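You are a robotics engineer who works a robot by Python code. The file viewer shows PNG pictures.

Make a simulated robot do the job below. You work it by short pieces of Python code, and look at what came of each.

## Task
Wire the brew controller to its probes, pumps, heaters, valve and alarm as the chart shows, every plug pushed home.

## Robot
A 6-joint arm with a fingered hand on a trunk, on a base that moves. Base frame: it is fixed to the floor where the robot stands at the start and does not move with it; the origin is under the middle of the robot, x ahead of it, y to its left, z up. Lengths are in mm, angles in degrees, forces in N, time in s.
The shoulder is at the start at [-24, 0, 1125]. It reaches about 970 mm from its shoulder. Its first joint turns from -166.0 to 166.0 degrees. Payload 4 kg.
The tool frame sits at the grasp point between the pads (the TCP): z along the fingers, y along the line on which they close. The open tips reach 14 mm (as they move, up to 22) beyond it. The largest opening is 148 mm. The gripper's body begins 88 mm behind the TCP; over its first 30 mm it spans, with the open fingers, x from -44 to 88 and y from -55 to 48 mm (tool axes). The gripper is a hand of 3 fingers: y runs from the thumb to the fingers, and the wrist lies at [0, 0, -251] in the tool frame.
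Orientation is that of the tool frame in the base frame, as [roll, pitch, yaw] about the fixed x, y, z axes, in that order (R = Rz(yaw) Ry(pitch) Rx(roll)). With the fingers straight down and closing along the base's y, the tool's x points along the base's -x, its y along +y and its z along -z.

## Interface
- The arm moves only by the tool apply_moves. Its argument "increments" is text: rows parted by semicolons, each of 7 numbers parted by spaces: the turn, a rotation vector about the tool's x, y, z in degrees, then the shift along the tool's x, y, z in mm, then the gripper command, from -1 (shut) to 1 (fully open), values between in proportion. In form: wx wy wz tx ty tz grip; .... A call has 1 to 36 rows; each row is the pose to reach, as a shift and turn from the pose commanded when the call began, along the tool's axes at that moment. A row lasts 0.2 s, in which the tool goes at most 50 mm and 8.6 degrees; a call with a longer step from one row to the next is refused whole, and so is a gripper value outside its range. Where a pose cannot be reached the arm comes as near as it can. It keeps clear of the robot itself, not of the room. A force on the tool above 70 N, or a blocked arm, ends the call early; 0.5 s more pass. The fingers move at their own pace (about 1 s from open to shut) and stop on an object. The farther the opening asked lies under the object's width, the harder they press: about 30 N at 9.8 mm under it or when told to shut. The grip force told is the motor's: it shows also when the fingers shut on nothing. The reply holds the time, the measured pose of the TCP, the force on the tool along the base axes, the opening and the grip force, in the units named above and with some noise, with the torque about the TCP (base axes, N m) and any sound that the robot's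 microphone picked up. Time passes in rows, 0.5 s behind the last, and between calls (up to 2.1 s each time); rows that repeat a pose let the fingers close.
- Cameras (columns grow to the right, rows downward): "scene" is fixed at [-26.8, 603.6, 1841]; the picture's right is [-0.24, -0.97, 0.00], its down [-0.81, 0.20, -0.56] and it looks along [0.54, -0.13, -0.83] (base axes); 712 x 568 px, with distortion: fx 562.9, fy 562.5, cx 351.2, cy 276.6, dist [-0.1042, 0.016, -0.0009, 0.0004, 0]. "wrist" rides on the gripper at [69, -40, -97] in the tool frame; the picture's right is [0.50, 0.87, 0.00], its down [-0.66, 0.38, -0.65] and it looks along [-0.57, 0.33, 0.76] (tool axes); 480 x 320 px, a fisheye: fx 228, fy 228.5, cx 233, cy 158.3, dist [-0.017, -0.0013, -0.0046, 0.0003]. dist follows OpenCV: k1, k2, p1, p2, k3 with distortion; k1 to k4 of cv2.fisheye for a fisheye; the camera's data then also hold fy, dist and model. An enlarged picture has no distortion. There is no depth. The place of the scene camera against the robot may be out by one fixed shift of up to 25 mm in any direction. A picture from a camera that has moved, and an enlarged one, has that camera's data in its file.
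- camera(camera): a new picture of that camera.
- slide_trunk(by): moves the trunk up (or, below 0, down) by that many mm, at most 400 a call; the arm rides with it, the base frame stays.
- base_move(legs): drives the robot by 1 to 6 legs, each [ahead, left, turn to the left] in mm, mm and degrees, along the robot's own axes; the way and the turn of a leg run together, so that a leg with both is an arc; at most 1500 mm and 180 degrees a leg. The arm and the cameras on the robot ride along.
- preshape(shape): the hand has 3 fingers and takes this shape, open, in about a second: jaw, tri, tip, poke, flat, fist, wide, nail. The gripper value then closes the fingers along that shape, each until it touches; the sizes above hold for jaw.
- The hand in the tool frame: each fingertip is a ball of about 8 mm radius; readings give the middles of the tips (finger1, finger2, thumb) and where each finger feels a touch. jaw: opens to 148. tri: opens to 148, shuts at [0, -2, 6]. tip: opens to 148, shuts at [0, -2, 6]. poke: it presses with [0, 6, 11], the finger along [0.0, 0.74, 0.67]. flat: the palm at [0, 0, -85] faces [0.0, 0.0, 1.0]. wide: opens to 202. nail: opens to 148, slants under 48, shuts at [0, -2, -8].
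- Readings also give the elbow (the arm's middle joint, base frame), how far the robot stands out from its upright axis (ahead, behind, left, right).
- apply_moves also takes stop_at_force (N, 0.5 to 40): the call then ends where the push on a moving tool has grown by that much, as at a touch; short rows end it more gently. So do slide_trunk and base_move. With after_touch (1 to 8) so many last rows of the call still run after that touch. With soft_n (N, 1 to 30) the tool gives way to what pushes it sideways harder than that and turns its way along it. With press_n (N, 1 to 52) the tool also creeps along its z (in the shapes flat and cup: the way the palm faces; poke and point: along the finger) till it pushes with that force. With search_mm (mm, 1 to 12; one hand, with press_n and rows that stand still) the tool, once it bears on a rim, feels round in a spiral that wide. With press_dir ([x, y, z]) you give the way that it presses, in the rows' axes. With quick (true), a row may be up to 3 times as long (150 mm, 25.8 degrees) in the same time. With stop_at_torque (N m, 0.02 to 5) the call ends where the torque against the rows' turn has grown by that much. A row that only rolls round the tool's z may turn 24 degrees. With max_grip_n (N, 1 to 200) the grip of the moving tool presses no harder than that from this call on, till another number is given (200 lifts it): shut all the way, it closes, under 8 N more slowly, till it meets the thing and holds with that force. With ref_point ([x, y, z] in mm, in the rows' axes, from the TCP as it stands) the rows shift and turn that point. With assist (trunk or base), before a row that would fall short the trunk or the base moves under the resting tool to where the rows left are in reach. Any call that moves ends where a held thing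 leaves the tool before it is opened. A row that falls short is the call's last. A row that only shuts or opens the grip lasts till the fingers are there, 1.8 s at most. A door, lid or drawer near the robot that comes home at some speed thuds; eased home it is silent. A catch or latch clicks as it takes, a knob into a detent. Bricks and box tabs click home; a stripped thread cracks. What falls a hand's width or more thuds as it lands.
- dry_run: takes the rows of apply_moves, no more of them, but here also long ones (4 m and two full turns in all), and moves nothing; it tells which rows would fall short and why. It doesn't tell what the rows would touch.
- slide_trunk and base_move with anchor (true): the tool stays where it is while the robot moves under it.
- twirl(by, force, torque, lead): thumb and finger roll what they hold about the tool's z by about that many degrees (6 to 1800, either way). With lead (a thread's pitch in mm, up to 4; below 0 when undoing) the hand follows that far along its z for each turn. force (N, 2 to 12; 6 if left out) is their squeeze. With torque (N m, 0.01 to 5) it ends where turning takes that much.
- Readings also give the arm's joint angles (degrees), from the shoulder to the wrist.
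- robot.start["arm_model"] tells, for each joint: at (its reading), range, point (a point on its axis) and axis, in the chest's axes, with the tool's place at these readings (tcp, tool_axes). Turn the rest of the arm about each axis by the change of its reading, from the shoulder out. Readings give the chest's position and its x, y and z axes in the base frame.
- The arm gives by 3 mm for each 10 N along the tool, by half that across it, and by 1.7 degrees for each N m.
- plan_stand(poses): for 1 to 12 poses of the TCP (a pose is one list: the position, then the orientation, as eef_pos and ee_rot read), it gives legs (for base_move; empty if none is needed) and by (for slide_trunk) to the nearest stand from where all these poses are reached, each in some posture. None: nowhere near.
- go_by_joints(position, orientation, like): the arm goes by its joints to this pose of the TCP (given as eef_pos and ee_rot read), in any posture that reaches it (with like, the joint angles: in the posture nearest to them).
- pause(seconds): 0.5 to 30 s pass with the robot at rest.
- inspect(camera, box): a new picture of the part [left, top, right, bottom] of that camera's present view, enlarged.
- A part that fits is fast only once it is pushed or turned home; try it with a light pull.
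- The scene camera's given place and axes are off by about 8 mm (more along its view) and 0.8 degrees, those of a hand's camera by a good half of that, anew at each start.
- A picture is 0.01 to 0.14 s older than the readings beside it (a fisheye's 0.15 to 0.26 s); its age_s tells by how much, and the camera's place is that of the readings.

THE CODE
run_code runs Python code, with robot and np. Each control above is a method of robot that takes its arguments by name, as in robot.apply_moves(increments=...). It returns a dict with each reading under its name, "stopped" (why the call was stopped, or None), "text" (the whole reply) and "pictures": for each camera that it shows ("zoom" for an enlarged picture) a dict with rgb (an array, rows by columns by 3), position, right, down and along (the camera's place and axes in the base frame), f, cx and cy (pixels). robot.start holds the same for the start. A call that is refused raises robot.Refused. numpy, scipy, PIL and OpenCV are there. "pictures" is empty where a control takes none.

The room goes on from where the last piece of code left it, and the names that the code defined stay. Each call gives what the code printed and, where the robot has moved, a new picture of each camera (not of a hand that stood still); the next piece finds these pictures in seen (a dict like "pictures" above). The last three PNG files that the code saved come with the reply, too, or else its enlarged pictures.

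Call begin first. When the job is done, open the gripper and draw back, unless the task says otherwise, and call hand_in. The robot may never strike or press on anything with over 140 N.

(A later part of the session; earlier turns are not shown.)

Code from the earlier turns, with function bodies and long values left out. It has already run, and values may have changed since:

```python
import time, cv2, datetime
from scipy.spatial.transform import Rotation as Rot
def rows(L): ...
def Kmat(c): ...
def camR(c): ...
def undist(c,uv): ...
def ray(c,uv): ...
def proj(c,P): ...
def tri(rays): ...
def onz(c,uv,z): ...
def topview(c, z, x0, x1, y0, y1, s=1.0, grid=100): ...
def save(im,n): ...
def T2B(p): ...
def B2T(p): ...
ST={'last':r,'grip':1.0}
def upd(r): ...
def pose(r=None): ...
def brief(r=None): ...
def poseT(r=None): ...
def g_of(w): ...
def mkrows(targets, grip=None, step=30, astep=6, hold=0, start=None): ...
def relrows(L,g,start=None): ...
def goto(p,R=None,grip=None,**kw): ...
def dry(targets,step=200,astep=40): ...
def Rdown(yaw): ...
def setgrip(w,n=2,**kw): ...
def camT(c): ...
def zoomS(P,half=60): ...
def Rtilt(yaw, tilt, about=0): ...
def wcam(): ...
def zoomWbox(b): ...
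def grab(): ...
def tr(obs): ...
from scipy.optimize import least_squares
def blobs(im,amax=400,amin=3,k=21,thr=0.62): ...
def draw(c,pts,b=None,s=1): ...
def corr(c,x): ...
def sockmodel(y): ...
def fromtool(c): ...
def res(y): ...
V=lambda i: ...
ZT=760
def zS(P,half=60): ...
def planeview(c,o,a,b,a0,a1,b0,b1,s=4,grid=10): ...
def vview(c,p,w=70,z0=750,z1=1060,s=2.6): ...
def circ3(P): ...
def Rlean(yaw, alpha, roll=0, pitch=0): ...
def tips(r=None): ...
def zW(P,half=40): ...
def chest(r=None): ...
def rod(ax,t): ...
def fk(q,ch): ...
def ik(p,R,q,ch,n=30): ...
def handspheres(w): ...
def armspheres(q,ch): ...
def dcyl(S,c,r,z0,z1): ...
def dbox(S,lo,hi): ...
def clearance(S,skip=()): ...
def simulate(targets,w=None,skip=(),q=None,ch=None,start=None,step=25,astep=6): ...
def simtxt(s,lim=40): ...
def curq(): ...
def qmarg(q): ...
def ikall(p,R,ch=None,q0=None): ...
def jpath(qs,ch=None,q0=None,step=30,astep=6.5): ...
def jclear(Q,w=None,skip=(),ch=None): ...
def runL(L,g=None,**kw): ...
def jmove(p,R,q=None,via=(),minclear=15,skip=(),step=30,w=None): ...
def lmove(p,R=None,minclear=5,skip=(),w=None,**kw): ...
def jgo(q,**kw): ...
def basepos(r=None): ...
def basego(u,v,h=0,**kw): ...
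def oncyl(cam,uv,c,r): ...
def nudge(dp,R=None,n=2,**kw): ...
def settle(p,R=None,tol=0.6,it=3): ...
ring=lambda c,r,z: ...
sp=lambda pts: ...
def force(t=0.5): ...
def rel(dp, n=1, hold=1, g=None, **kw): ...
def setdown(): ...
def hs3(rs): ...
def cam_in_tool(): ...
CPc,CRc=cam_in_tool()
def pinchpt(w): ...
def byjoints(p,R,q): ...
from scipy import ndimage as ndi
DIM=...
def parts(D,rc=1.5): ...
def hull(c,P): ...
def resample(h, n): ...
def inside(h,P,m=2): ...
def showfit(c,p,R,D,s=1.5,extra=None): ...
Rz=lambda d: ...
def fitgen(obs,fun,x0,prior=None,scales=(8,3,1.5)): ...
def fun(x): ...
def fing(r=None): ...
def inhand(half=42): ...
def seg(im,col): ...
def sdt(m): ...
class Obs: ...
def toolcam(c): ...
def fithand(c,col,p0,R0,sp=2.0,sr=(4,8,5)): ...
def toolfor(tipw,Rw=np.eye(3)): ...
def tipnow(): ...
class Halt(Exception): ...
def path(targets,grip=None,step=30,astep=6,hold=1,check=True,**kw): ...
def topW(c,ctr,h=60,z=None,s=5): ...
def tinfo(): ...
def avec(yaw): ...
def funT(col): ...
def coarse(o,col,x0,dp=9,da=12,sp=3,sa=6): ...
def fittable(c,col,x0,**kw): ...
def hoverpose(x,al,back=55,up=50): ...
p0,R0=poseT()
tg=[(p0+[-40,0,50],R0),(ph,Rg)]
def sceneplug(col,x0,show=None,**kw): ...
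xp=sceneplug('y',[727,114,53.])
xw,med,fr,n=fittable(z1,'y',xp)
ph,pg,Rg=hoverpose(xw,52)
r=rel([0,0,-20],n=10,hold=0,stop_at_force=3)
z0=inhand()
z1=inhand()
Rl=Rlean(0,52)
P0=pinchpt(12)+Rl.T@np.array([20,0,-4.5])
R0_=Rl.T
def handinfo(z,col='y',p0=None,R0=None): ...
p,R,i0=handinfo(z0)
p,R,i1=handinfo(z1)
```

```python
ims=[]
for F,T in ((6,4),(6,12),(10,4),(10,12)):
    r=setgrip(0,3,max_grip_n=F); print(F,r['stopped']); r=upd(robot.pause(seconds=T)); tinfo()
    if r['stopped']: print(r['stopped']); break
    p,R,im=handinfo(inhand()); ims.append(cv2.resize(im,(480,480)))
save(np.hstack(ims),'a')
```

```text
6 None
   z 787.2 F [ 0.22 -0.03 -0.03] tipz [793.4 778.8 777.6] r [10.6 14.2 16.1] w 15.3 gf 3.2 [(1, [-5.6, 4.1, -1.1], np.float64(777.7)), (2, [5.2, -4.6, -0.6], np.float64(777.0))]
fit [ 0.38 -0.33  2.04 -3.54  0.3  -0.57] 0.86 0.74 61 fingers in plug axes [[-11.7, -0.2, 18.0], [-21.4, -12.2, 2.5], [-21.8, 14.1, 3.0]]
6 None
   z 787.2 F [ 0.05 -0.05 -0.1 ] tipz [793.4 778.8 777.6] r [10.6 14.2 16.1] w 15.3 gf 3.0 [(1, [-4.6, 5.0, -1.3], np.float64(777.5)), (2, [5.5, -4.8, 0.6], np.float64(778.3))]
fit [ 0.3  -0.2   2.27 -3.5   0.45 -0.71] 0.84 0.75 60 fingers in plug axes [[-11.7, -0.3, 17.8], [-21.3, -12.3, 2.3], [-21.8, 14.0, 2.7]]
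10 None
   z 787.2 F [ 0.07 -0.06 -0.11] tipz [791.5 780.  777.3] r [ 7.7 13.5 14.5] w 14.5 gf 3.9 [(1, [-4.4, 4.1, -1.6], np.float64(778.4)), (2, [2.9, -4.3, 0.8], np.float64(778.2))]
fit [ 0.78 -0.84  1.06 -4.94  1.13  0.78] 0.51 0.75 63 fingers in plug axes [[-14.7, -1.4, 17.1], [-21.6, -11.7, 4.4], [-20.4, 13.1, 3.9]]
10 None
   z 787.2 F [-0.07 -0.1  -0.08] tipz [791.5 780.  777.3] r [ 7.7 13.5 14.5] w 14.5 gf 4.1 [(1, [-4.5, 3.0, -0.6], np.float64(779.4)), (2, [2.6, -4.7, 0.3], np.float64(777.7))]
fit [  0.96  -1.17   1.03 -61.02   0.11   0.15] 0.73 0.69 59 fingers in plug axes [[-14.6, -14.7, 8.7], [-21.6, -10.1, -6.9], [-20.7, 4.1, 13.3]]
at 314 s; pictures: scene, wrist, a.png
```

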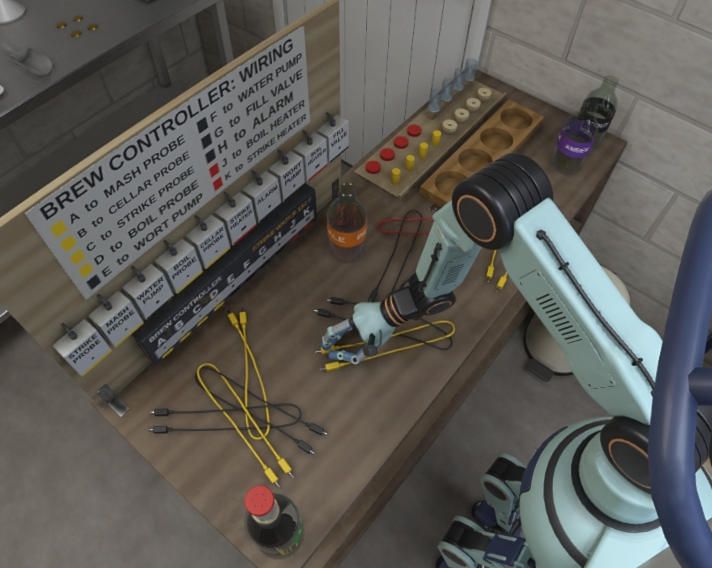

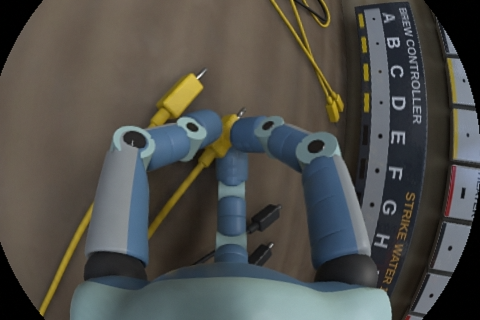

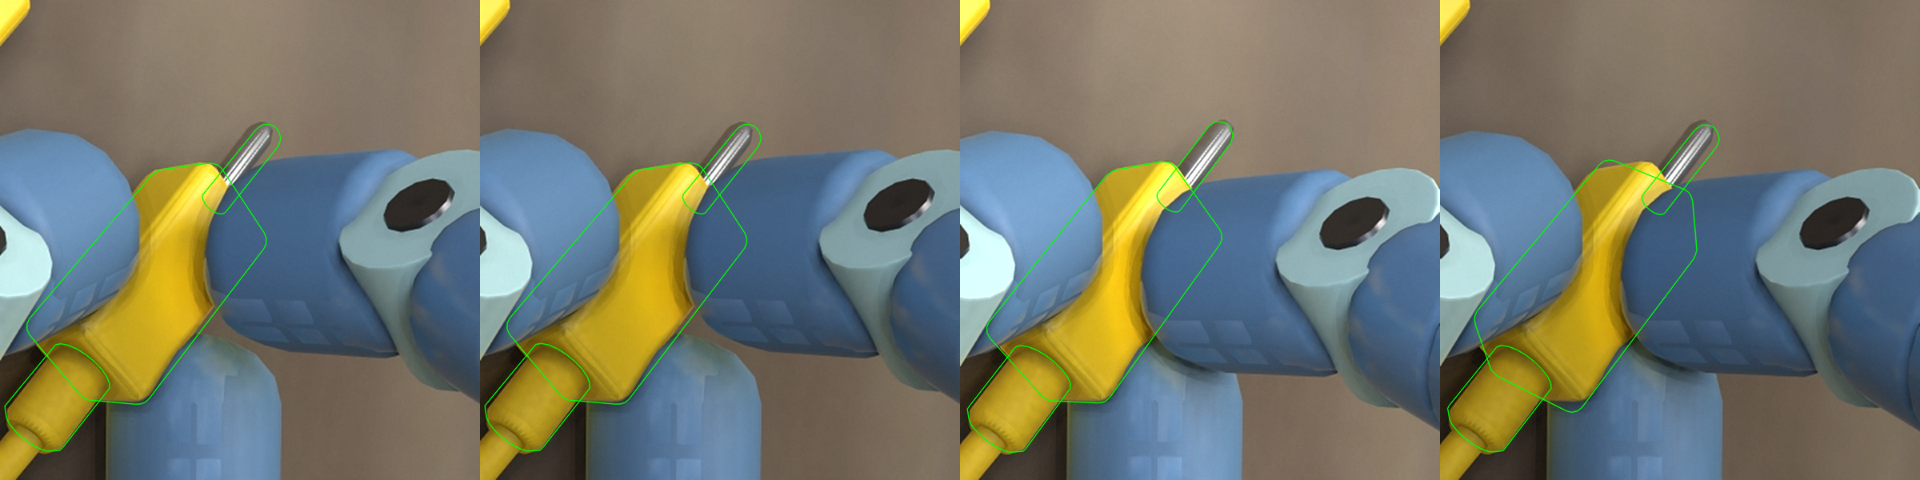

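```python
def fitgen(obs,fun,x0,prior=None,scales=(8,3,1.5)):
    x=np.array(x0,float)
    for fs in scales:
        Vs=[o.valid(*fun(x)) for o in obs]
        def f(x):
            e=np.concatenate([o.res(*fun(x),v) for o,v in zip(obs,Vs)])
            e=np.sign(e)*fs*np.sqrt(np.log1p((e/fs)**2))
            return np.r_[e,prior(x)*max(1,fs/1.5) if prior else []]
        s=least_squares(f,x,jac=lambda x:np.array([(f(x+0.05*e)-f(x-0.05*e))/0.1 for e in np.eye(len(x))]).T,max_nfev=20); x=s.x
    e=np.concatenate([o.res(*fun(x),v) for o,v in zip(obs,Vs)]); return x,np.median(np.abs(e)),(np.abs(e)<2).mean(),len(e)
ims=[]; ZZ=[]
for F,T in ((14,4),(18,4),(22,4),(22,10)):
    r=setgrip(0,3,max_grip_n=F); print(F,r['stopped']); r=upd(robot.pause(seconds=T)); tinfo()
    if r['stopped']: print(r['stopped']); break
    ZZ.append(inhand()); p,R,im=handinfo(ZZ[-1]); ims.append(cv2.resize(im,(480,480)))
    if any(t is not None for t in (r.get('touch') or [None])[:1]) and F<22: print('top finger touches')
save(np.hstack(ims),'a')
```

```text
14 None
   z 787.2 F [-0.06 -0.08 -0.08] tipz [789.4 779.6 777.6] r [ 4.2 13.3 15.2] w 11.9 gf 6.0 [(1, [-3.7, 4.7, -0.9], np.float64(778.8)), (2, [4.6, -3.9, 0.5], np.float64(778.2))]
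fit [ 1.02 -1.08 -0.85 -2.93  8.08 -2.35] 1.28 0.62 50 fingers in plug axes [[-19.9, 0.3, 17.0], [-22.1, -11.2, 6.2], [-23.0, 13.8, 5.4]]
18 None
   z 787.2 F [ 0.01  0.   -0.24] tipz [789.1 779.6 778.4] r [ 2.6 13.3 14.3] w 13.5 gf 12.9 [(0, [5.9, -0.5, -8.1], np.float64(781.0)), (1, [-4.6, 3.8, -0.4], np.float64(779.3)), (2, [4.7, -2.9, 0.4], np.float64(778.8))]
fit [ 0.51 -1.15  1.14 -2.71  5.57  1.07] 0.28 0.8 61 fingers in plug axes [[-20.6, -0.1, 14.5], [-21.8, -10.9, 4.3], [-21.7, 13.3, 4.2]]
top finger touches
22 None
   z 787.2 F [-0.01  0.04 -0.02] tipz [788.6 779.7 779. ] r [ 2.8 12.6 12.1] w 13.3 gf 15.0 [(0, [4.9, 0.3, -7.7], np.float64(780.8)), (1, [-3.8, 2.5, 0.8], np.float64(780.5)), (2, [2.6, -3.0, 0.2], np.float64(779.2))]
fit [ 0.47 -1.25  1.41 -2.4   6.86  1.25] 0.32 0.78 59 fingers in plug axes [[-19.9, 0.1, 13.8], [-21.2, -10.2, 4.3], [-21.1, 11.4, 4.5]]
22 None
   z 787.2 F [-0.02 -0.03 -0.12] tipz [788.6 781.1 779.9] r [ 2.8 12.2 12.3] w 13.7 gf 15.4 [(0, [6.6, 0.3, -7.7], np.float64(780.9)), (1, [-3.5, 3.2, 0.2], np.float64(781.3)), (2, [2.9, -2.5, -0.1], np.float64(779.8))]
fit [ 0.61 -1.78  1.51 -3.29  7.81  2.15] 0.31 0.8 59 fingers in plug axes [[-20.2, 0.5, 13.7], [-22.7, -9.5, 5.3], [-22.6, 12.0, 5.2]]
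at 339 s; pictures: scene, wrist, a.png
```

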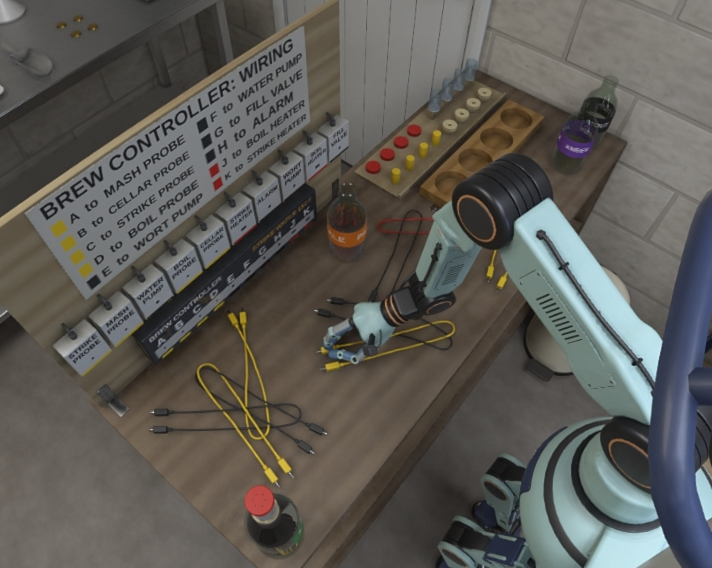

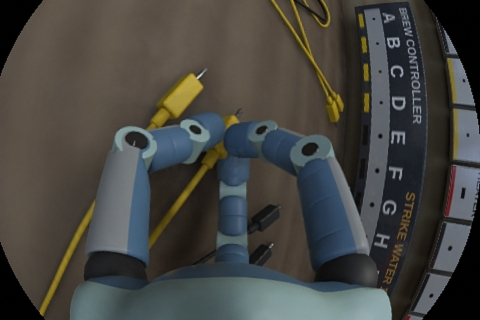

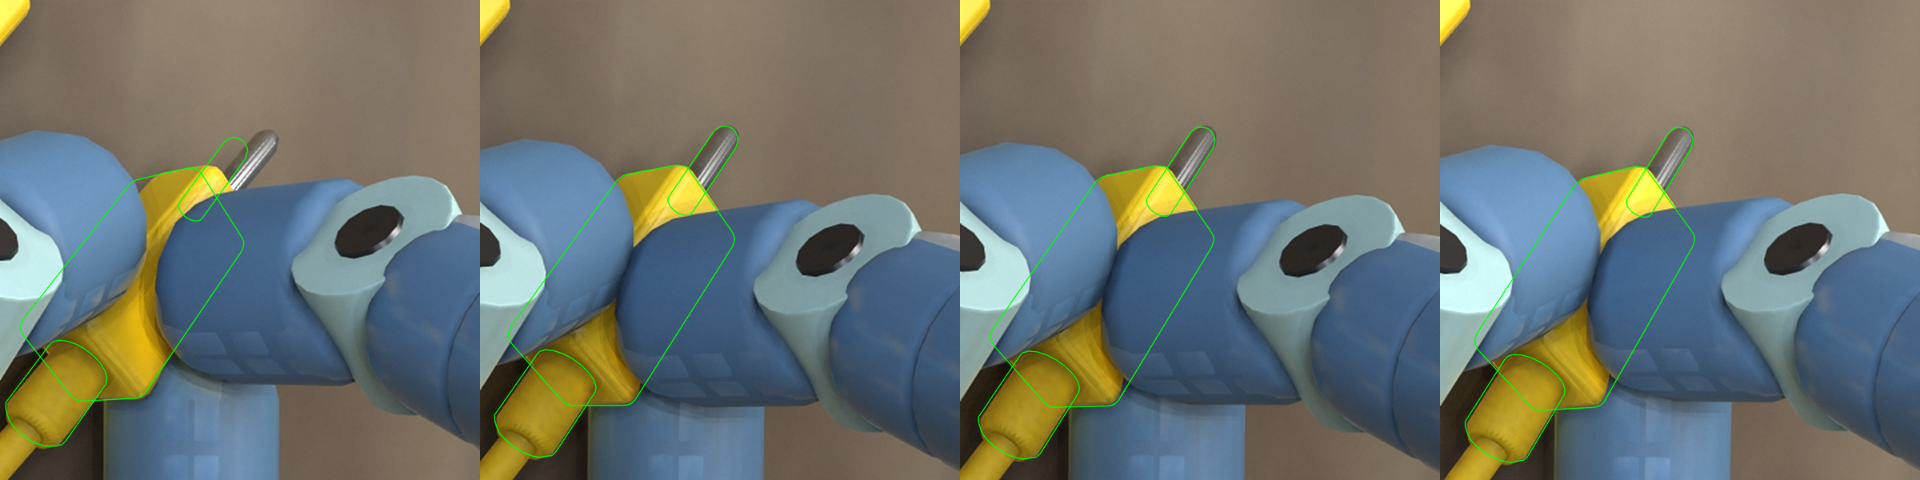

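```python
def rel(dp,n=1,hold=1,g=None,**kw):
    R=poseT()[1]; d=R.T@np.array(dp,float); g=ST['grip'] if g is None else g; ST['grip']=g
    L=[[0,0,0]+list(d*(i+1)/n)+[g] for i in range(n)]; L+=[L[-1]]*hold
    r=upd(robot.apply_moves(increments=rows(L),**kw))
    if r['stopped'] and not ('stop_at_force' in kw and 'as much as was asked' in r['stopped']): raise Halt(r['stopped'])
    return r
rel([0,0,-14],n=7,hold=0,stop_at_force=2); setgrip(26,3,max_grip_n=14); rel([0,0,25],n=3)
def fgmask(c,excl,thr=9):
    f=cv2.GaussianBlur(c['rgb'].astype(np.float32),(0,0),1.0); w=(~excl).astype(np.float32)
    for it in range(2):
        bg=cv2.GaussianBlur(f*w[...,None],(0,0),14)/(cv2.GaussianBlur(w,(0,0),14)[...,None]+1e-6)
        d=np.linalg.norm(f-bg,axis=2); w=w*(d<2*thr)
    ch=lambda a:(a[...,0]-a[...,2])/(a.sum(2)+10)
    m=(d>thr*1.6)|(np.abs(ch(f)-ch(bg))>0.035)
    return ndi.binary_opening(ndi.binary_closing(m,iterations=2),iterations=1)
def fithand(c,col,p0,R0,sp=1.0,sr=(3,6,4)):
    tc=toolcam(c); o=Obs(tc,col,pin=True); D=DIM[col]; ctr=np.array([-20.,0,0])
    def fun(x):
        R=R0@Rot.from_rotvec(np.radians(x[3:])).as_matrix(); return p0+R0@(ctr+x[:3])-R@ctr,R,D
    pr=lambda x:np.r_[x[:3]/sp,x[3:]/np.array(sr)]
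    # coarse start: best pitch and shift
    v=o.valid(*fun(np.zeros(6))); best=None
    for pt in range(-12,19,3):
        for dx in (-3,-1.5,0,1.5,3):
            for dz in (-2,-1,0,1,2):
                x=np.array([dx,0,dz,0,pt,0.]); e=np.minimum(np.abs(o.res(*fun(x),v)),10).mean()
                if best is None or e<best[0]: best=(e,x)
    x,*_=fitgen([o],fun,best[1],prior=pr,scales=(6,3))
    p,R,_=fun(x); ex=np.zeros(o.m.shape,np.uint8)
    for Q in parts(D): cv2.fillConvexPoly(ex,hull(tc,Q@R.T+p).astype(np.int32),1)
    ex=ndi.binary_dilation(ex>0,iterations=12)|ndi.binary_dilation(o.fin|(o.m if col!='k' else False),iterations=4)
    o.fg=fgmask(tc,ex); o.sp=sdt(o.fg|o.m)+0.7
    x,med,fr,n=fitgen([o],fun,x,prior=pr,scales=(3,1.5))
    p,R,_=fun(x); return p,R,(x,med,fr,n),o
ims=[]
for z in ZZ[:2]+[z1]:
    p,R,inf,o=fithand(z,'y',P0,R0_); print(inf); ims.append(showfit(toolcam(z),p,R,DIM['y'],s=1))
ims.append(np.dstack([o.m,o.fg,o.fin]).astype(np.uint8)*255); save(np.hstack(ims),'a')
```

```text
(array([ 1.06, -1.01,  0.67, -5.15,  0.84, -1.56]), np.float32(0.29028726), np.float64(1.0), 61)
(array([ 0.55, -1.23,  1.03, -2.5 ,  5.02,  1.38]), np.float32(0.23516), np.float64(0.953125), 64)
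(array([ 0.72, -1.17,  0.82, -7.06, -0.36,  0.69]), np.float32(0.22195551), np.float64(1.0), 59)
at 344 s; pictures: scene, wrist, a.png
```

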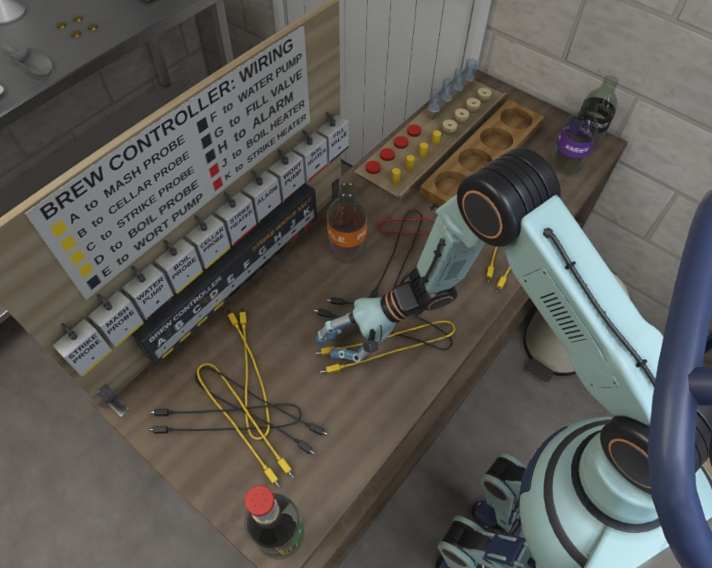

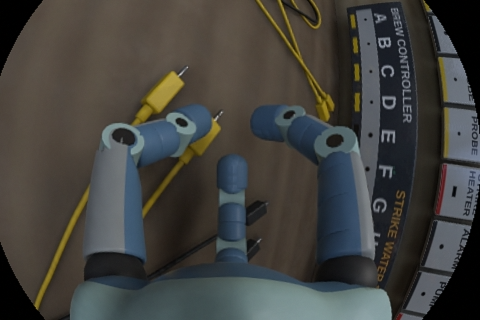

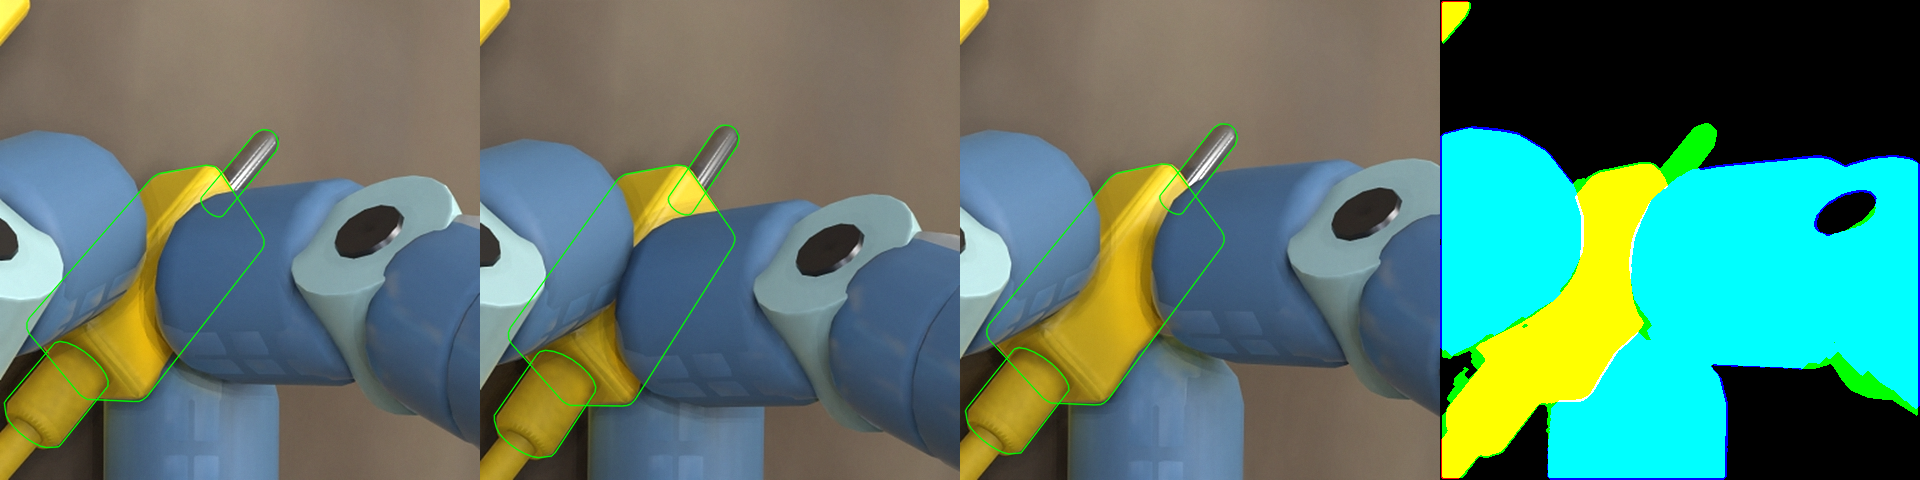

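```python
def safemove(tg,minclear=8,skip=(),w=None,**kw):
    s=simulate(tg,skip=skip,w=w); bad={k:round(float(v)) for k,v in s['clear'].items() if v<minclear}
    if bad or s['err']>3 or s['jump']>25 or s['marg']<3: raise Halt('refused '+simtxt(s))
    return path(tg,**kw)
p0,R0=poseT(); setgrip(70)
xb=np.array([915,164,-42.]); ph,pg,Rg=hoverpose(xb,50)
safemove([(p0+[0,0,70],R0),(np.array([790,120,890.]),Rlean(0,54)),(ph,Rg)]); force(); brief()
z1=zW([905,178,766],50); xb,*inf=fittable(z1,'y',xb,dp=6); print(xb,inf); xa_,*inf=fittable(z1,'y',[933,184,-18],dp=6); print(xa_,inf)
save(np.hstack([showfit(z1,*funT('y')(xb),s=1.2),showfit(z1,*funT('y')(xa_),s=1.2)]),'a')
```

```text
t 349.9 T-pos [858.57 215.32 830.7 ] F [-0.08 -0.1   0.01] w 70.6 gf 0.0 stop None J [-25.9, 61.7, 0.0, 70.4, 103.5, -49.9, 5.2]
[919.69 158.67 -41.7 ] [np.float32(0.22891541), np.float64(1.0), 118]
[937.77 178.95 -18.77] [np.float32(0.27910772), np.float64(1.0), 121]
at 350 s; pictures: scene, wrist, a.png
```

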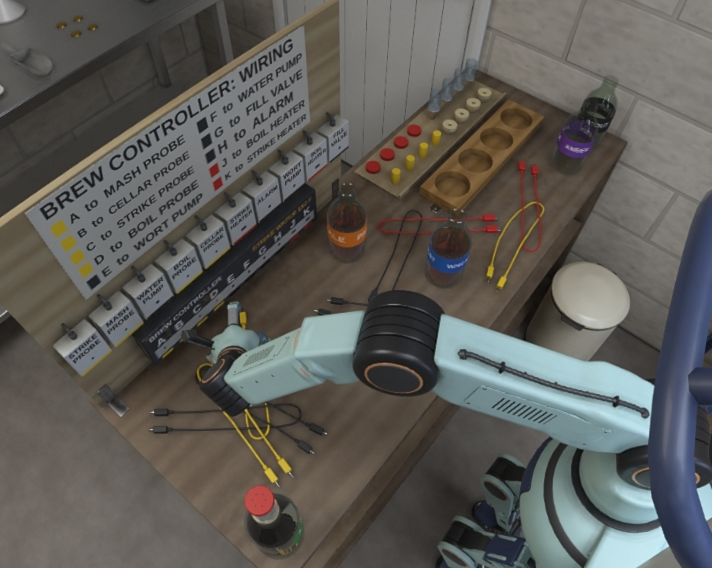

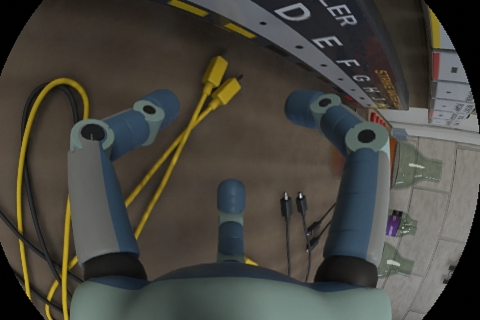

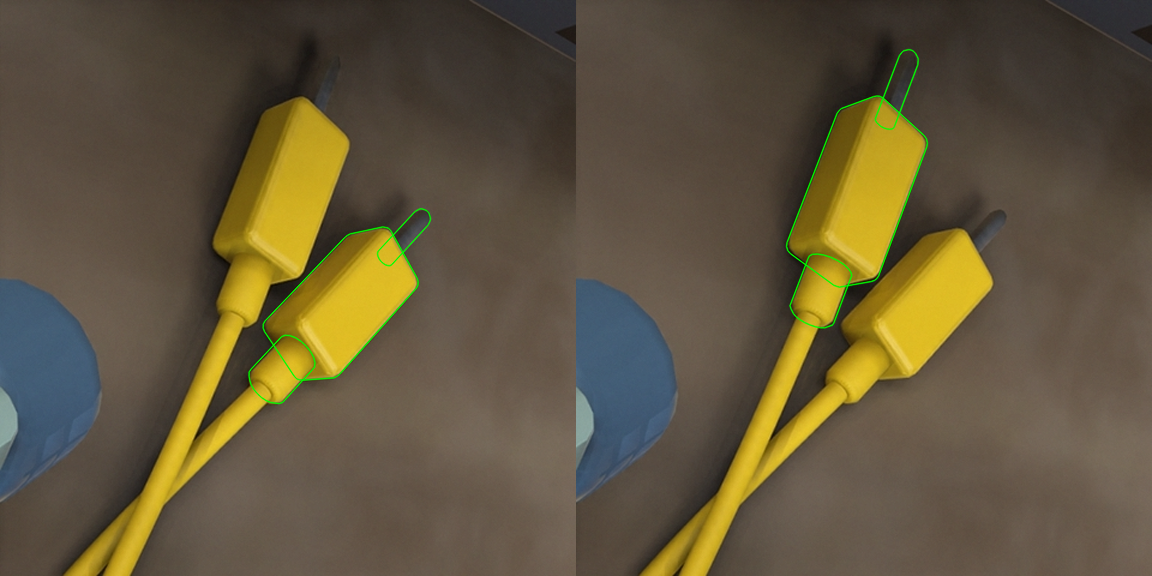

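```python
def pressdrag(x,dp,al=45,s=14,F=2.0):
    a=avec(x[2]); Rg=Rlean(x[2],al); setgrip(2,3)
    pg=np.r_[x[:2],ZT+12+9]-a*s-Rg@pinchpt(-3)
    safemove([(pg+[0,0,25],Rg)],minclear=0); settle(pg+[0,0,8],Rg,tol=1)
    r=rel([0,0,-14],n=7,hold=0,stop_at_force=F); f=force(); print(f,tips()[:,2])
    if f[2]<1.5: rel([0,0,-0.8])
    rel(list(dp)+[0],n=int(np.linalg.norm(dp)/5)+1,hold=2); print(B2T(ST['last']['mean force']))
    rel([0,0,25],n=3)
pressdrag(xb,[-30,-22]); setgrip(70)
ph,pg,Rg=hoverpose(xb+[-30,-22,0],52); safemove([(ph,Rg)]); force()
z1=zW([890,160,766],60); save(topW(z1,[890,160]),'a')
```

```text
[0.02 0.45 0.26] [787.94 782.15 783.3 ]
[-0.24 -0.14 -0.22]
at 365 s; pictures: scene, wrist, a.png
```

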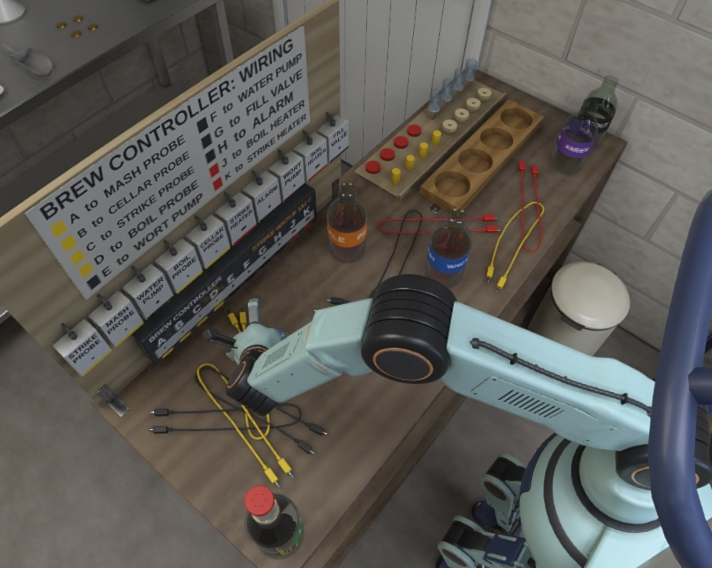

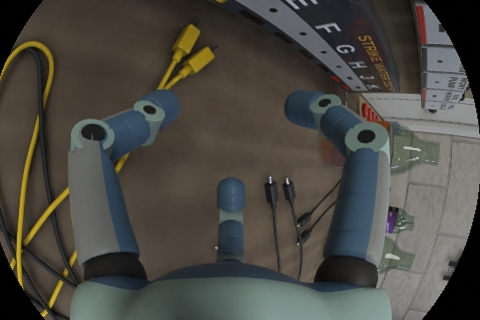

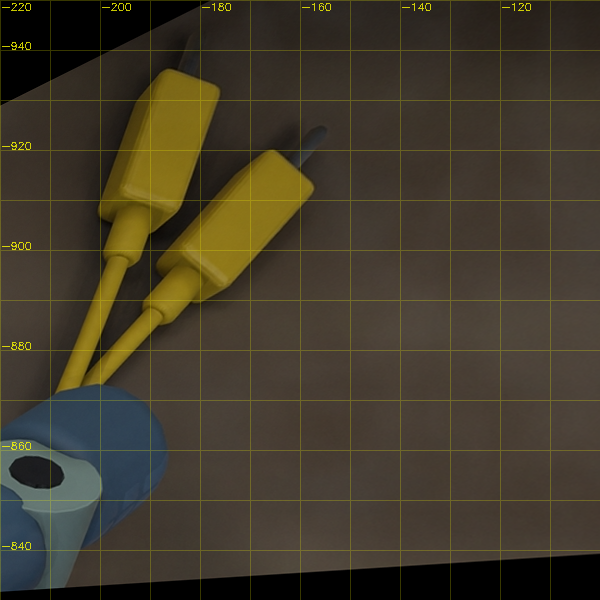

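```python
def fit4(c,col,x0):
    o=Obs(c,col); f=lambda x:(np.array([x[0],x[1],ZT+6+x[3]]),Rz(x[2]),DIM[col]); return fitgen([o],f,np.r_[x0,0],scales=(3,1.5))
x2,*inf=fittable(z1,'y',xb,dp=6); print(x2,inf,fit4(z1,'y',x2))
print(sceneplug('y',xb)); p,R=poseT(); print(R.T@(z1['position']-p),CPc)
def touchdown(F,dmax=12,st=1.0):
    d=0
    while d<dmax:
        r=rel([0,0,-st],hold=3); d+=st; f=B2T(r['mean force'])
        if f[2]>F: return f
    raise Halt('no touch')
def pressdrag(x,dp,al=45,s=14,F=2.0):
    a=avec(x[2]); Rg=Rlean(x[2],al); setgrip(2,3)
    pg=np.r_[x[:2],ZT+12+9]-a*s-Rg@pinchpt(-3)
    safemove([(pg+[0,0,25],Rg)],minclear=0); settle(pg+[0,0,4],Rg,tol=1)
    print(touchdown(F),tips()[:,2])
    rel(list(dp)+[0],n=int(np.linalg.norm(dp)/5)+1,hold=2); print(B2T(ST['last']['mean force']))
    rel([0,0,25],n=3)
pressdrag(x2,[-30,-22]); setgrip(70)
ph,pg,Rg=hoverpose(xb+[-30,-22,0],52); safemove([(ph,Rg)]); force()
z1=zW([890,160,766],60); save(topW(z1,[890,160]),'a')
```

```text
[917.42 160.34 -41.91] [np.float32(0.44725624), np.float64(1.0), 113] (array([916.79, 161.21, -42.01,   1.35]), np.float32(0.2896902), np.float64(1.0), 113)
scene fit [917.97 160.09 -41.78] 0.65 0.99 118
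[917.97 160.09 -41.78]
[  69.08  -39.6  -107.46] [  69.12  -39.33 -107.75]
[0.23 0.06 2.37] [788.01 780.79 781.58]
[-0.37 -0.01 -0.16]
at 381 s; pictures: scene, wrist, a.png
```

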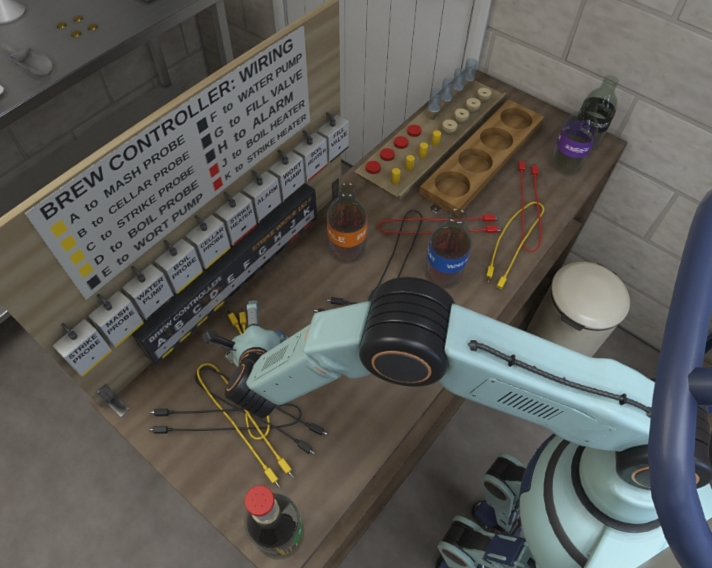

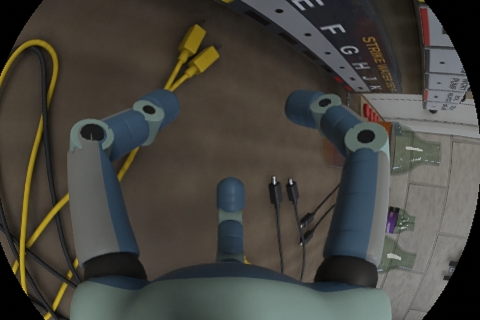

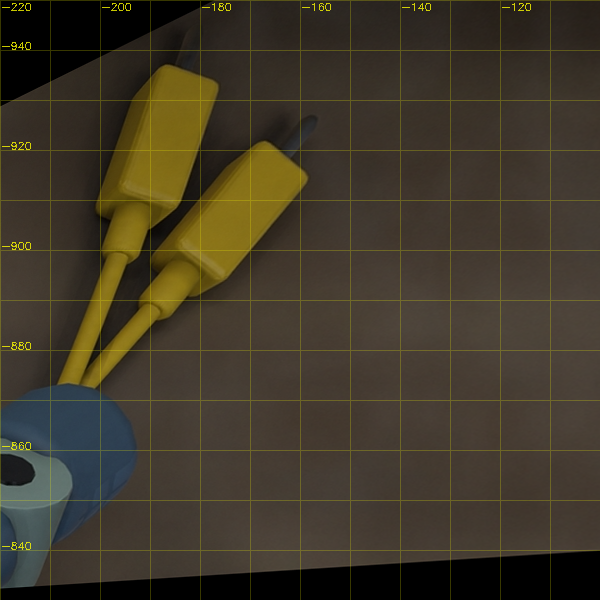

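```python
Rg=Rlean(-30,50); setgrip(52)
pg=np.array([911.5,180,ZT+9.5])-Rg@pinchpt(52)
print(simtxt(simulate([(pg+[0,0,25],Rg),(pg,Rg)],w=52)))
safemove([(pg+[0,0,25],Rg)],minclear=0); settle(pg+[0,0,5],Rg,tol=1); print(touchdown(2,st=1.5)); tinfo()
for w,dz in ((44,-3),(38,-1.2),(32,-1.2)):
    rel([0,0,dz*0.5],g=g_of(w),hold=4,max_grip_n=8); tinfo()
z1=inhand(60); save(z1['rgb'],'a')
```

```text
q [-19.  67.   0.  66.  90. -37.   4.] err 0.0 jump 4 marg 51 clear {'table': 2, 'board': 39, 'ctrl': 1, 'mods': 31}
[0.67 0.29 2.78]
   z 785.9 F [0.67 0.29 2.78] tipz [808.3 768.6 769.8] r [34.5 34.6 33.8] w 52.7 gf 0.0 [(2, [2.7, -1.9, -9.7], np.float64(760.0))]
   z 784.6 F [-0.06 -0.18  1.27] tipz [804.2 769.5 770.5] r [30.3 29.9 28.1] w 42.5 gf 0.0 [(2, [1.3, -2.6, -8.8], np.float64(761.7))]
Traceback (most recent call last):
  File "code63", line 7, in <module>
    rel([0,0,dz*0.5],g=g_of(w),hold=4,max_grip_n=8); tinfo()
    ~~~^^^^^^^^^^^^^^^^^^^^^^^^^^^^^^^^^^^^^^^^^^^^
  File "code59", line 6, in rel
    if r['stopped'] and not ('stop_at_force' in kw and 'as much as was asked' in r['stopped']): raise Halt(r['stopped'])
                                                                                                ^^^^^^^^^^^^^^^^^^^^^^^^
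Halt: stopped in row 2: the held thing left the tool; the commanded pose is now the measured one
at 391 s; pictures: scene, wrist
```

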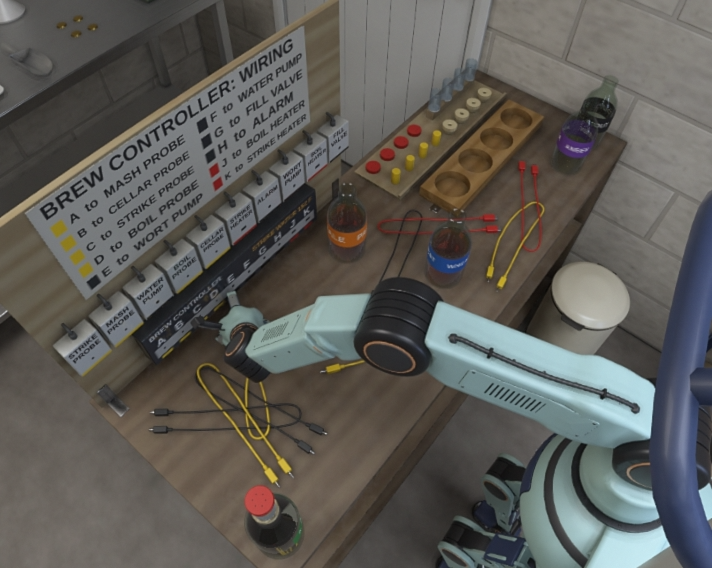

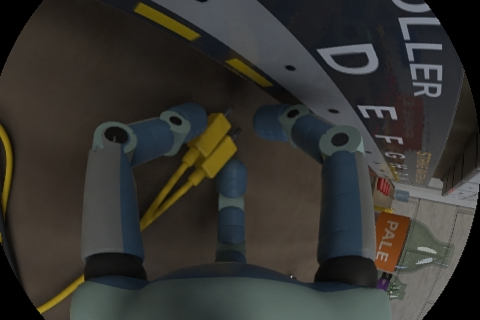

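```python
force(); tinfo()
rel([0,0,-0.5],g=g_of(30),hold=4,max_grip_n=8); tinfo()
try:
    rel([0,0,2],hold=1); rel([-75,-75,0],n=12,hold=2); tinfo()
except Halt as e: print(e)
z1=inhand(70); save(z1['rgb'],'a')
```

```text
z 783.1 F [-0.3  -1.39  2.84] tipz [799.5 769.  769. ] r [26.2 26.9 26. ] w 37.4 gf 0.1 [(2, [2.7, -1.6, -9.4], np.float64(759.6))]
   z 782.7 F [-0.05 -0.5   0.96] tipz [796.5 769.1 769.6] r [22.7 23.9 23.3] w 28.0 gf 0.1 [(1, [4.1, 3.5, -4.8], np.float64(764.4)), (2, [1.5, -4.7, -6.0], np.float64(763.7))]
   z 783.0 F [-0.19  0.36  0.16] tipz [796.8 771.  771. ] r [22.7 23.2 23.5] w 28.1 gf 0.1 [(1, [4.1, 5.8, -0.9], np.float64(770.1)), (2, [-4.4, -6.5, -1.1], np.float64(769.9))]
at 397 s; pictures: scene, wrist, a.png
```

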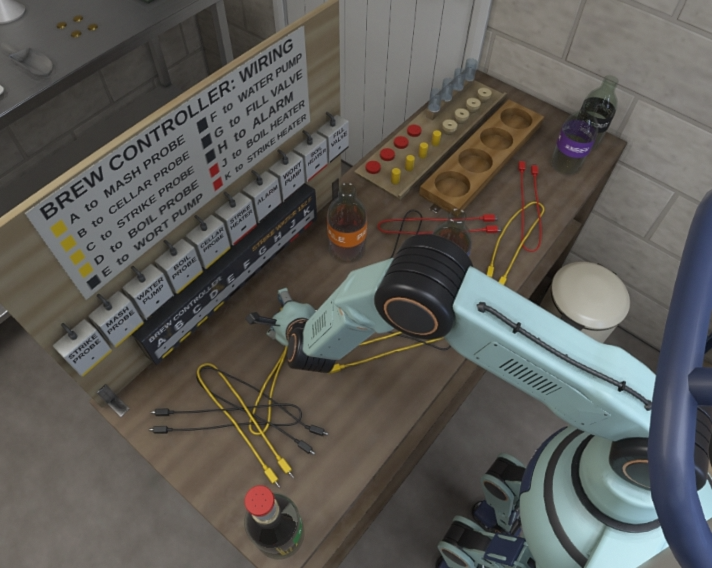

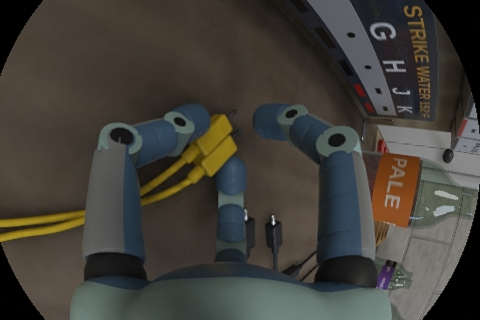

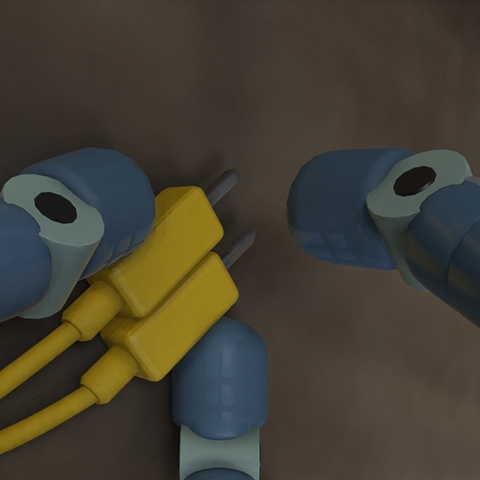

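```python
setgrip(44,3); rel([0,0,30],n=3); setgrip(70)
p,R=poseT(); a=avec(-30); safemove([(p-a*50+[0,0,15],R)]); force()
z1=zW([838,103,766],50); save(np.hstack([topW(z1,[838,103]),cv2.resize(z1['rgb'],(600,600))]),'a')
```

```text
at 402 s; pictures: scene, wrist, a.png
```

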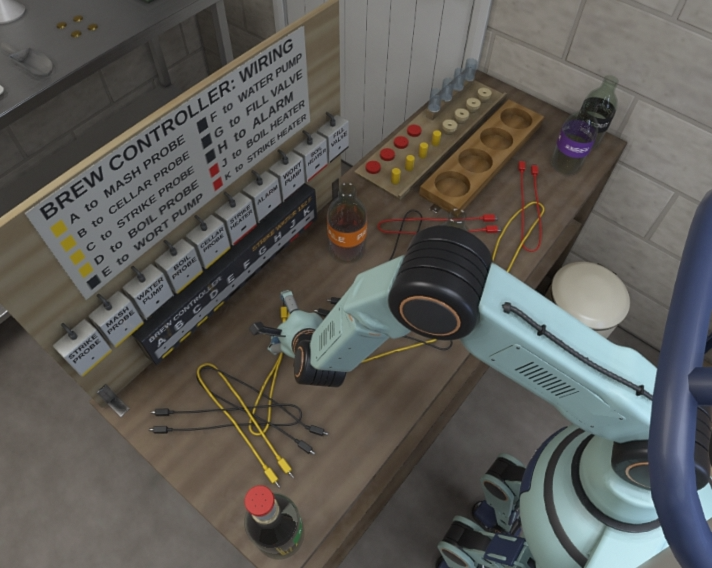

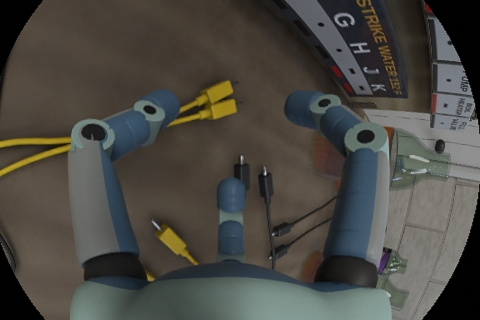

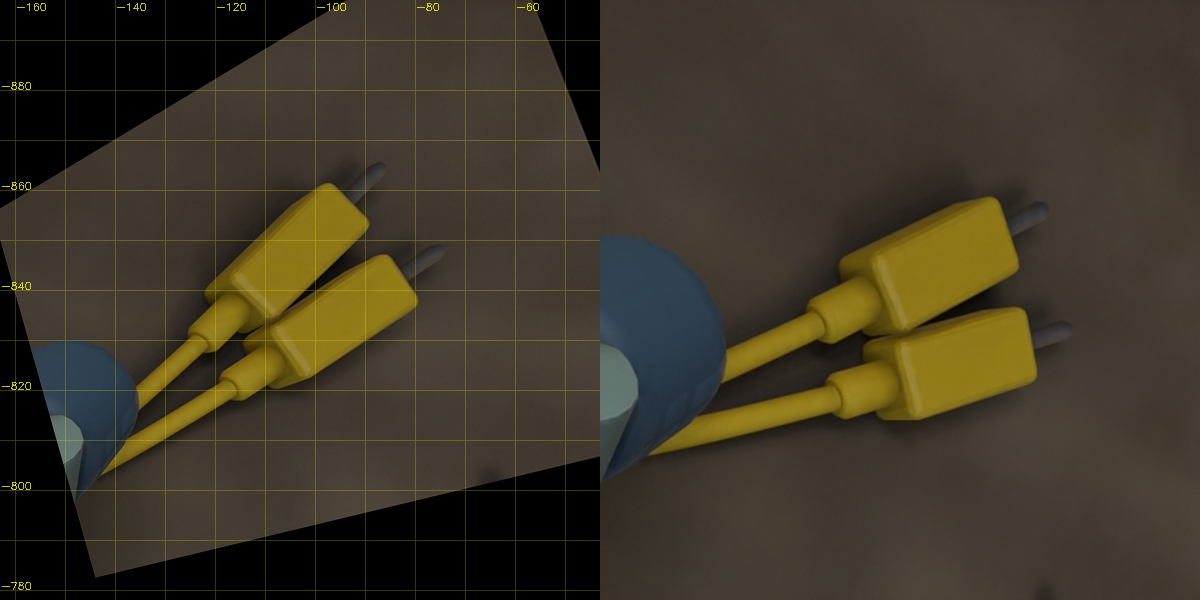

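```python
def pressdrag(x,dp,al=45,s=14,F=4.0,roll=-22,yaw=None):
    a=avec(x[2]); Rg=Rlean(x[2] if yaw is None else yaw,al,roll); setgrip(30,3)
    t=np.array(ST['last']['fingertips']); k=(t@Rg.T)[:,2].argmin()
    pg=np.r_[x[:2],ZT+12+9.3]-a*s-Rg@t[k]
    safemove([(pg+[0,0,25],Rg)],minclear=0); settle(pg+[0,0,3],Rg,tol=1)
    print(touchdown(1.5),tips()[:,2]); R=poseT()[1]
    r=rel(list(dp)+[0],n=int(np.linalg.norm(dp)/3)+1,hold=2,press_n=F,press_dir=[float(v) for v in R.T@[0,0,-1]]); print(B2T(r['ft_force']),tips()[:,2])
    rel([0,0,25],n=3)
xA,*inf=fittable(z1,'y',[858,93,-48],dp=3); xB,*inf2=fittable(z1,'y',[843,82,-56],dp=3); print(xA,inf,xB,inf2)
pressdrag(xA,[26,24]); setgrip(70)
ph,pg,Rg=hoverpose(xA+[26,24,0],52); safemove([(ph,Rg)]); force()
z1=zW([855,115,766],60); save(topW(z1,[855,115]),'a')
```

```text
[858.29  92.22 -45.47] [np.float32(0.66978365), np.float64(0.8347826086956521), 115] [843.18  81.5  -55.92] [np.float32(0.7461566), np.float64(0.8173913043478261), 115]
[-0.03 -0.27  2.43] [810.19 795.   780.53]
[-0.36  0.02  1.4 ] [799.01 783.82 768.22]
at 417 s; pictures: scene, wrist, a.png
```

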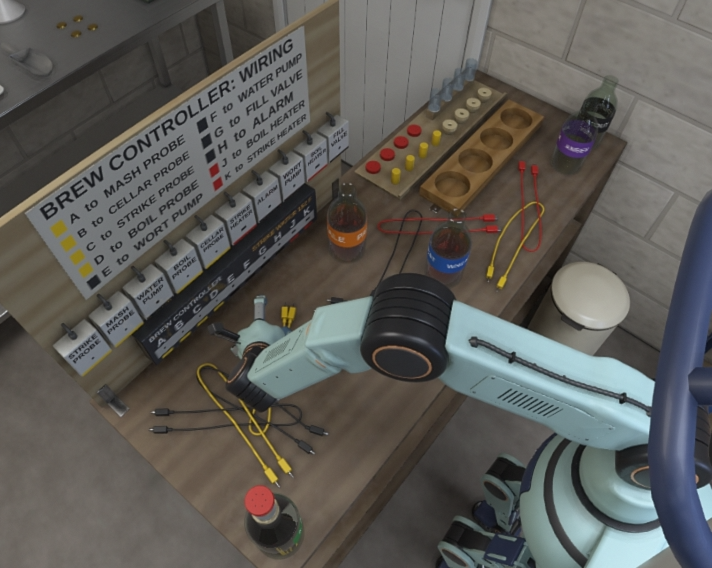

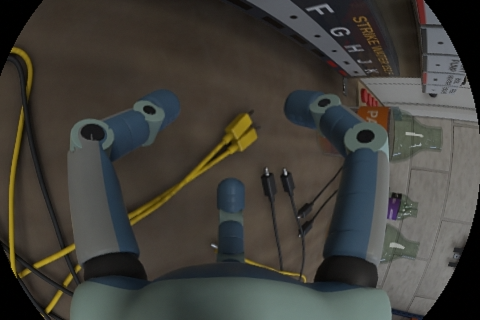

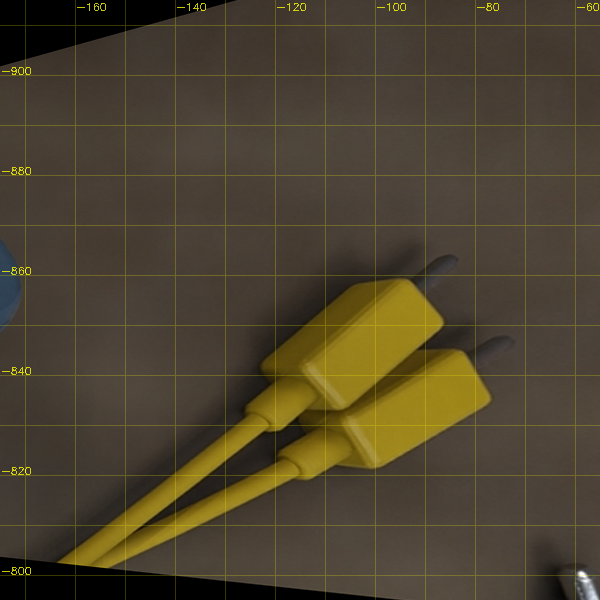

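```python
def plow(pts,yaw,al=45,roll=-30,h=0.8,w=36):
    Rg=Rlean(yaw,al,roll); setgrip(w,3)
    t=np.array(ST['last']['fingertips']); k=(t@Rg.T)[:,2].argmin()
    pg=np.r_[pts[0],ZT+9.3]-Rg@t[k]
    safemove([(pg+[0,0,30],Rg)],minclear=0); settle(pg+[0,0,4],Rg,tol=1)
    print(touchdown(1.5),tips()[:,2]); rel([0,0,h+0.5])
    for a_,b_ in zip(pts[:-1],pts[1:]):
        d=np.array(b_,float)-a_; r=rel(list(d)+[0],n=int(np.linalg.norm(d)/4)+1,hold=1); print(B2T(r['ft_force']),tips()[k])
    rel([0,0,30],n=3)
plow([[866,68],[857,79],[868,90],[853,104],[873,124]],-45); setgrip(70)
ph,pg,Rg=hoverpose(xA+[14,20,0],52); safemove([(ph,Rg)]); force()
z1=zW([855,115,766],60); save(topW(z1,[855,115]),'a')
```

```text
[ 0.36 -0.61 10.59] [807.76 795.84 773.64]
[-0.02 -0.36  0.4 ] [859.85  79.56 770.39]
[-0.12 -0.66  0.1 ] [868.25  89.88 771.77]
[-0.68 -0.24  0.  ] [852.4  103.72 771.89]
[ 0.38 -0.16 -0.2 ] [871.98 123.11 772.8 ]
at 436 s; pictures: scene, wrist, a.png
```

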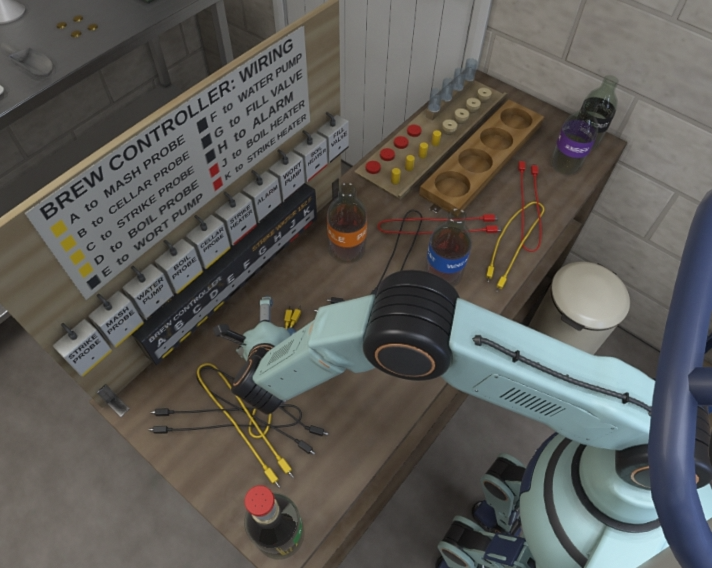

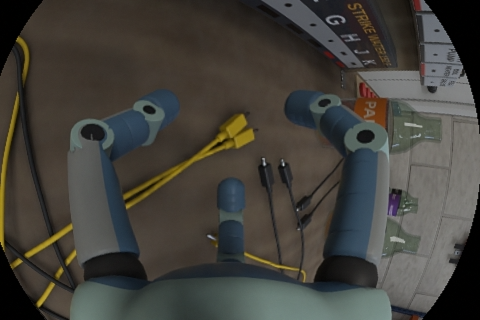

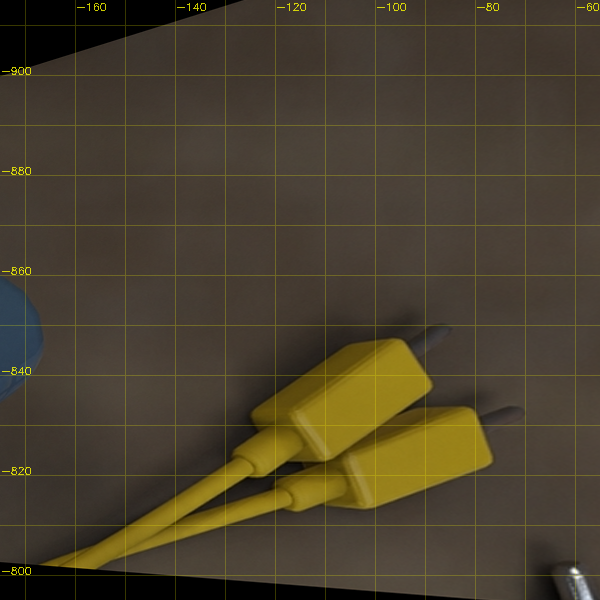

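```python
xA,*inf=fittable(z1,'y',[843,92,-57],dp=3); xB,*inf2=fittable(z1,'y',[829,78,-72],dp=3); print(xA,inf,xB,inf2)
tA=xA[:2]+avec(xA[2])[:2]*12; tB=xB[:2]+avec(xB[2])[:2]*12
yaw=xB[2]+4; a=avec(yaw); l=np.array([-a[1],a[0],0]); Rg=Rlean(yaw,50); setgrip(46,3)
t=np.array(ST['last']['fingertips']); mid=(tA+tB)/2+a[:2]*12
pg=np.r_[mid,ZT+9.3]-Rg@t[2]
safemove([(pg+[0,0,30],Rg)],minclear=0); settle(pg+[0,0,4],Rg,tol=1); print(touchdown(1.5)); tinfo(); rel([0,0,1.2])
ims=[]
def snap(h=70): upd(robot.pause(seconds=0.5)); ims.append(np.clip(inhand(h)['rgb']*1.4,0,255).astype(np.uint8))
snap(); rel(-a*16,n=4); snap(); rel(l*10,n=4); snap(); rel(-a*14,n=4); snap()
save(np.hstack(ims),'a')
```

```text
[843.06  90.24 -55.25] [np.float32(0.4290101), np.float64(0.6929824561403509), 114] [828.29  77.11 -69.84] [np.float32(0.2814505), np.float64(0.6756756756756757), 111]
[-1.73 -1.45 14.59]
   z 791.0 F [-1.73 -1.45 14.59] tipz [809.6 776.7 775.2] r [30.3 29.6 30.7] w 43.5 gf 0.1 [(1, [-10.3, 6.5, -4.7], np.float64(772.0))]
at 450 s; pictures: scene, wrist, a.png
```

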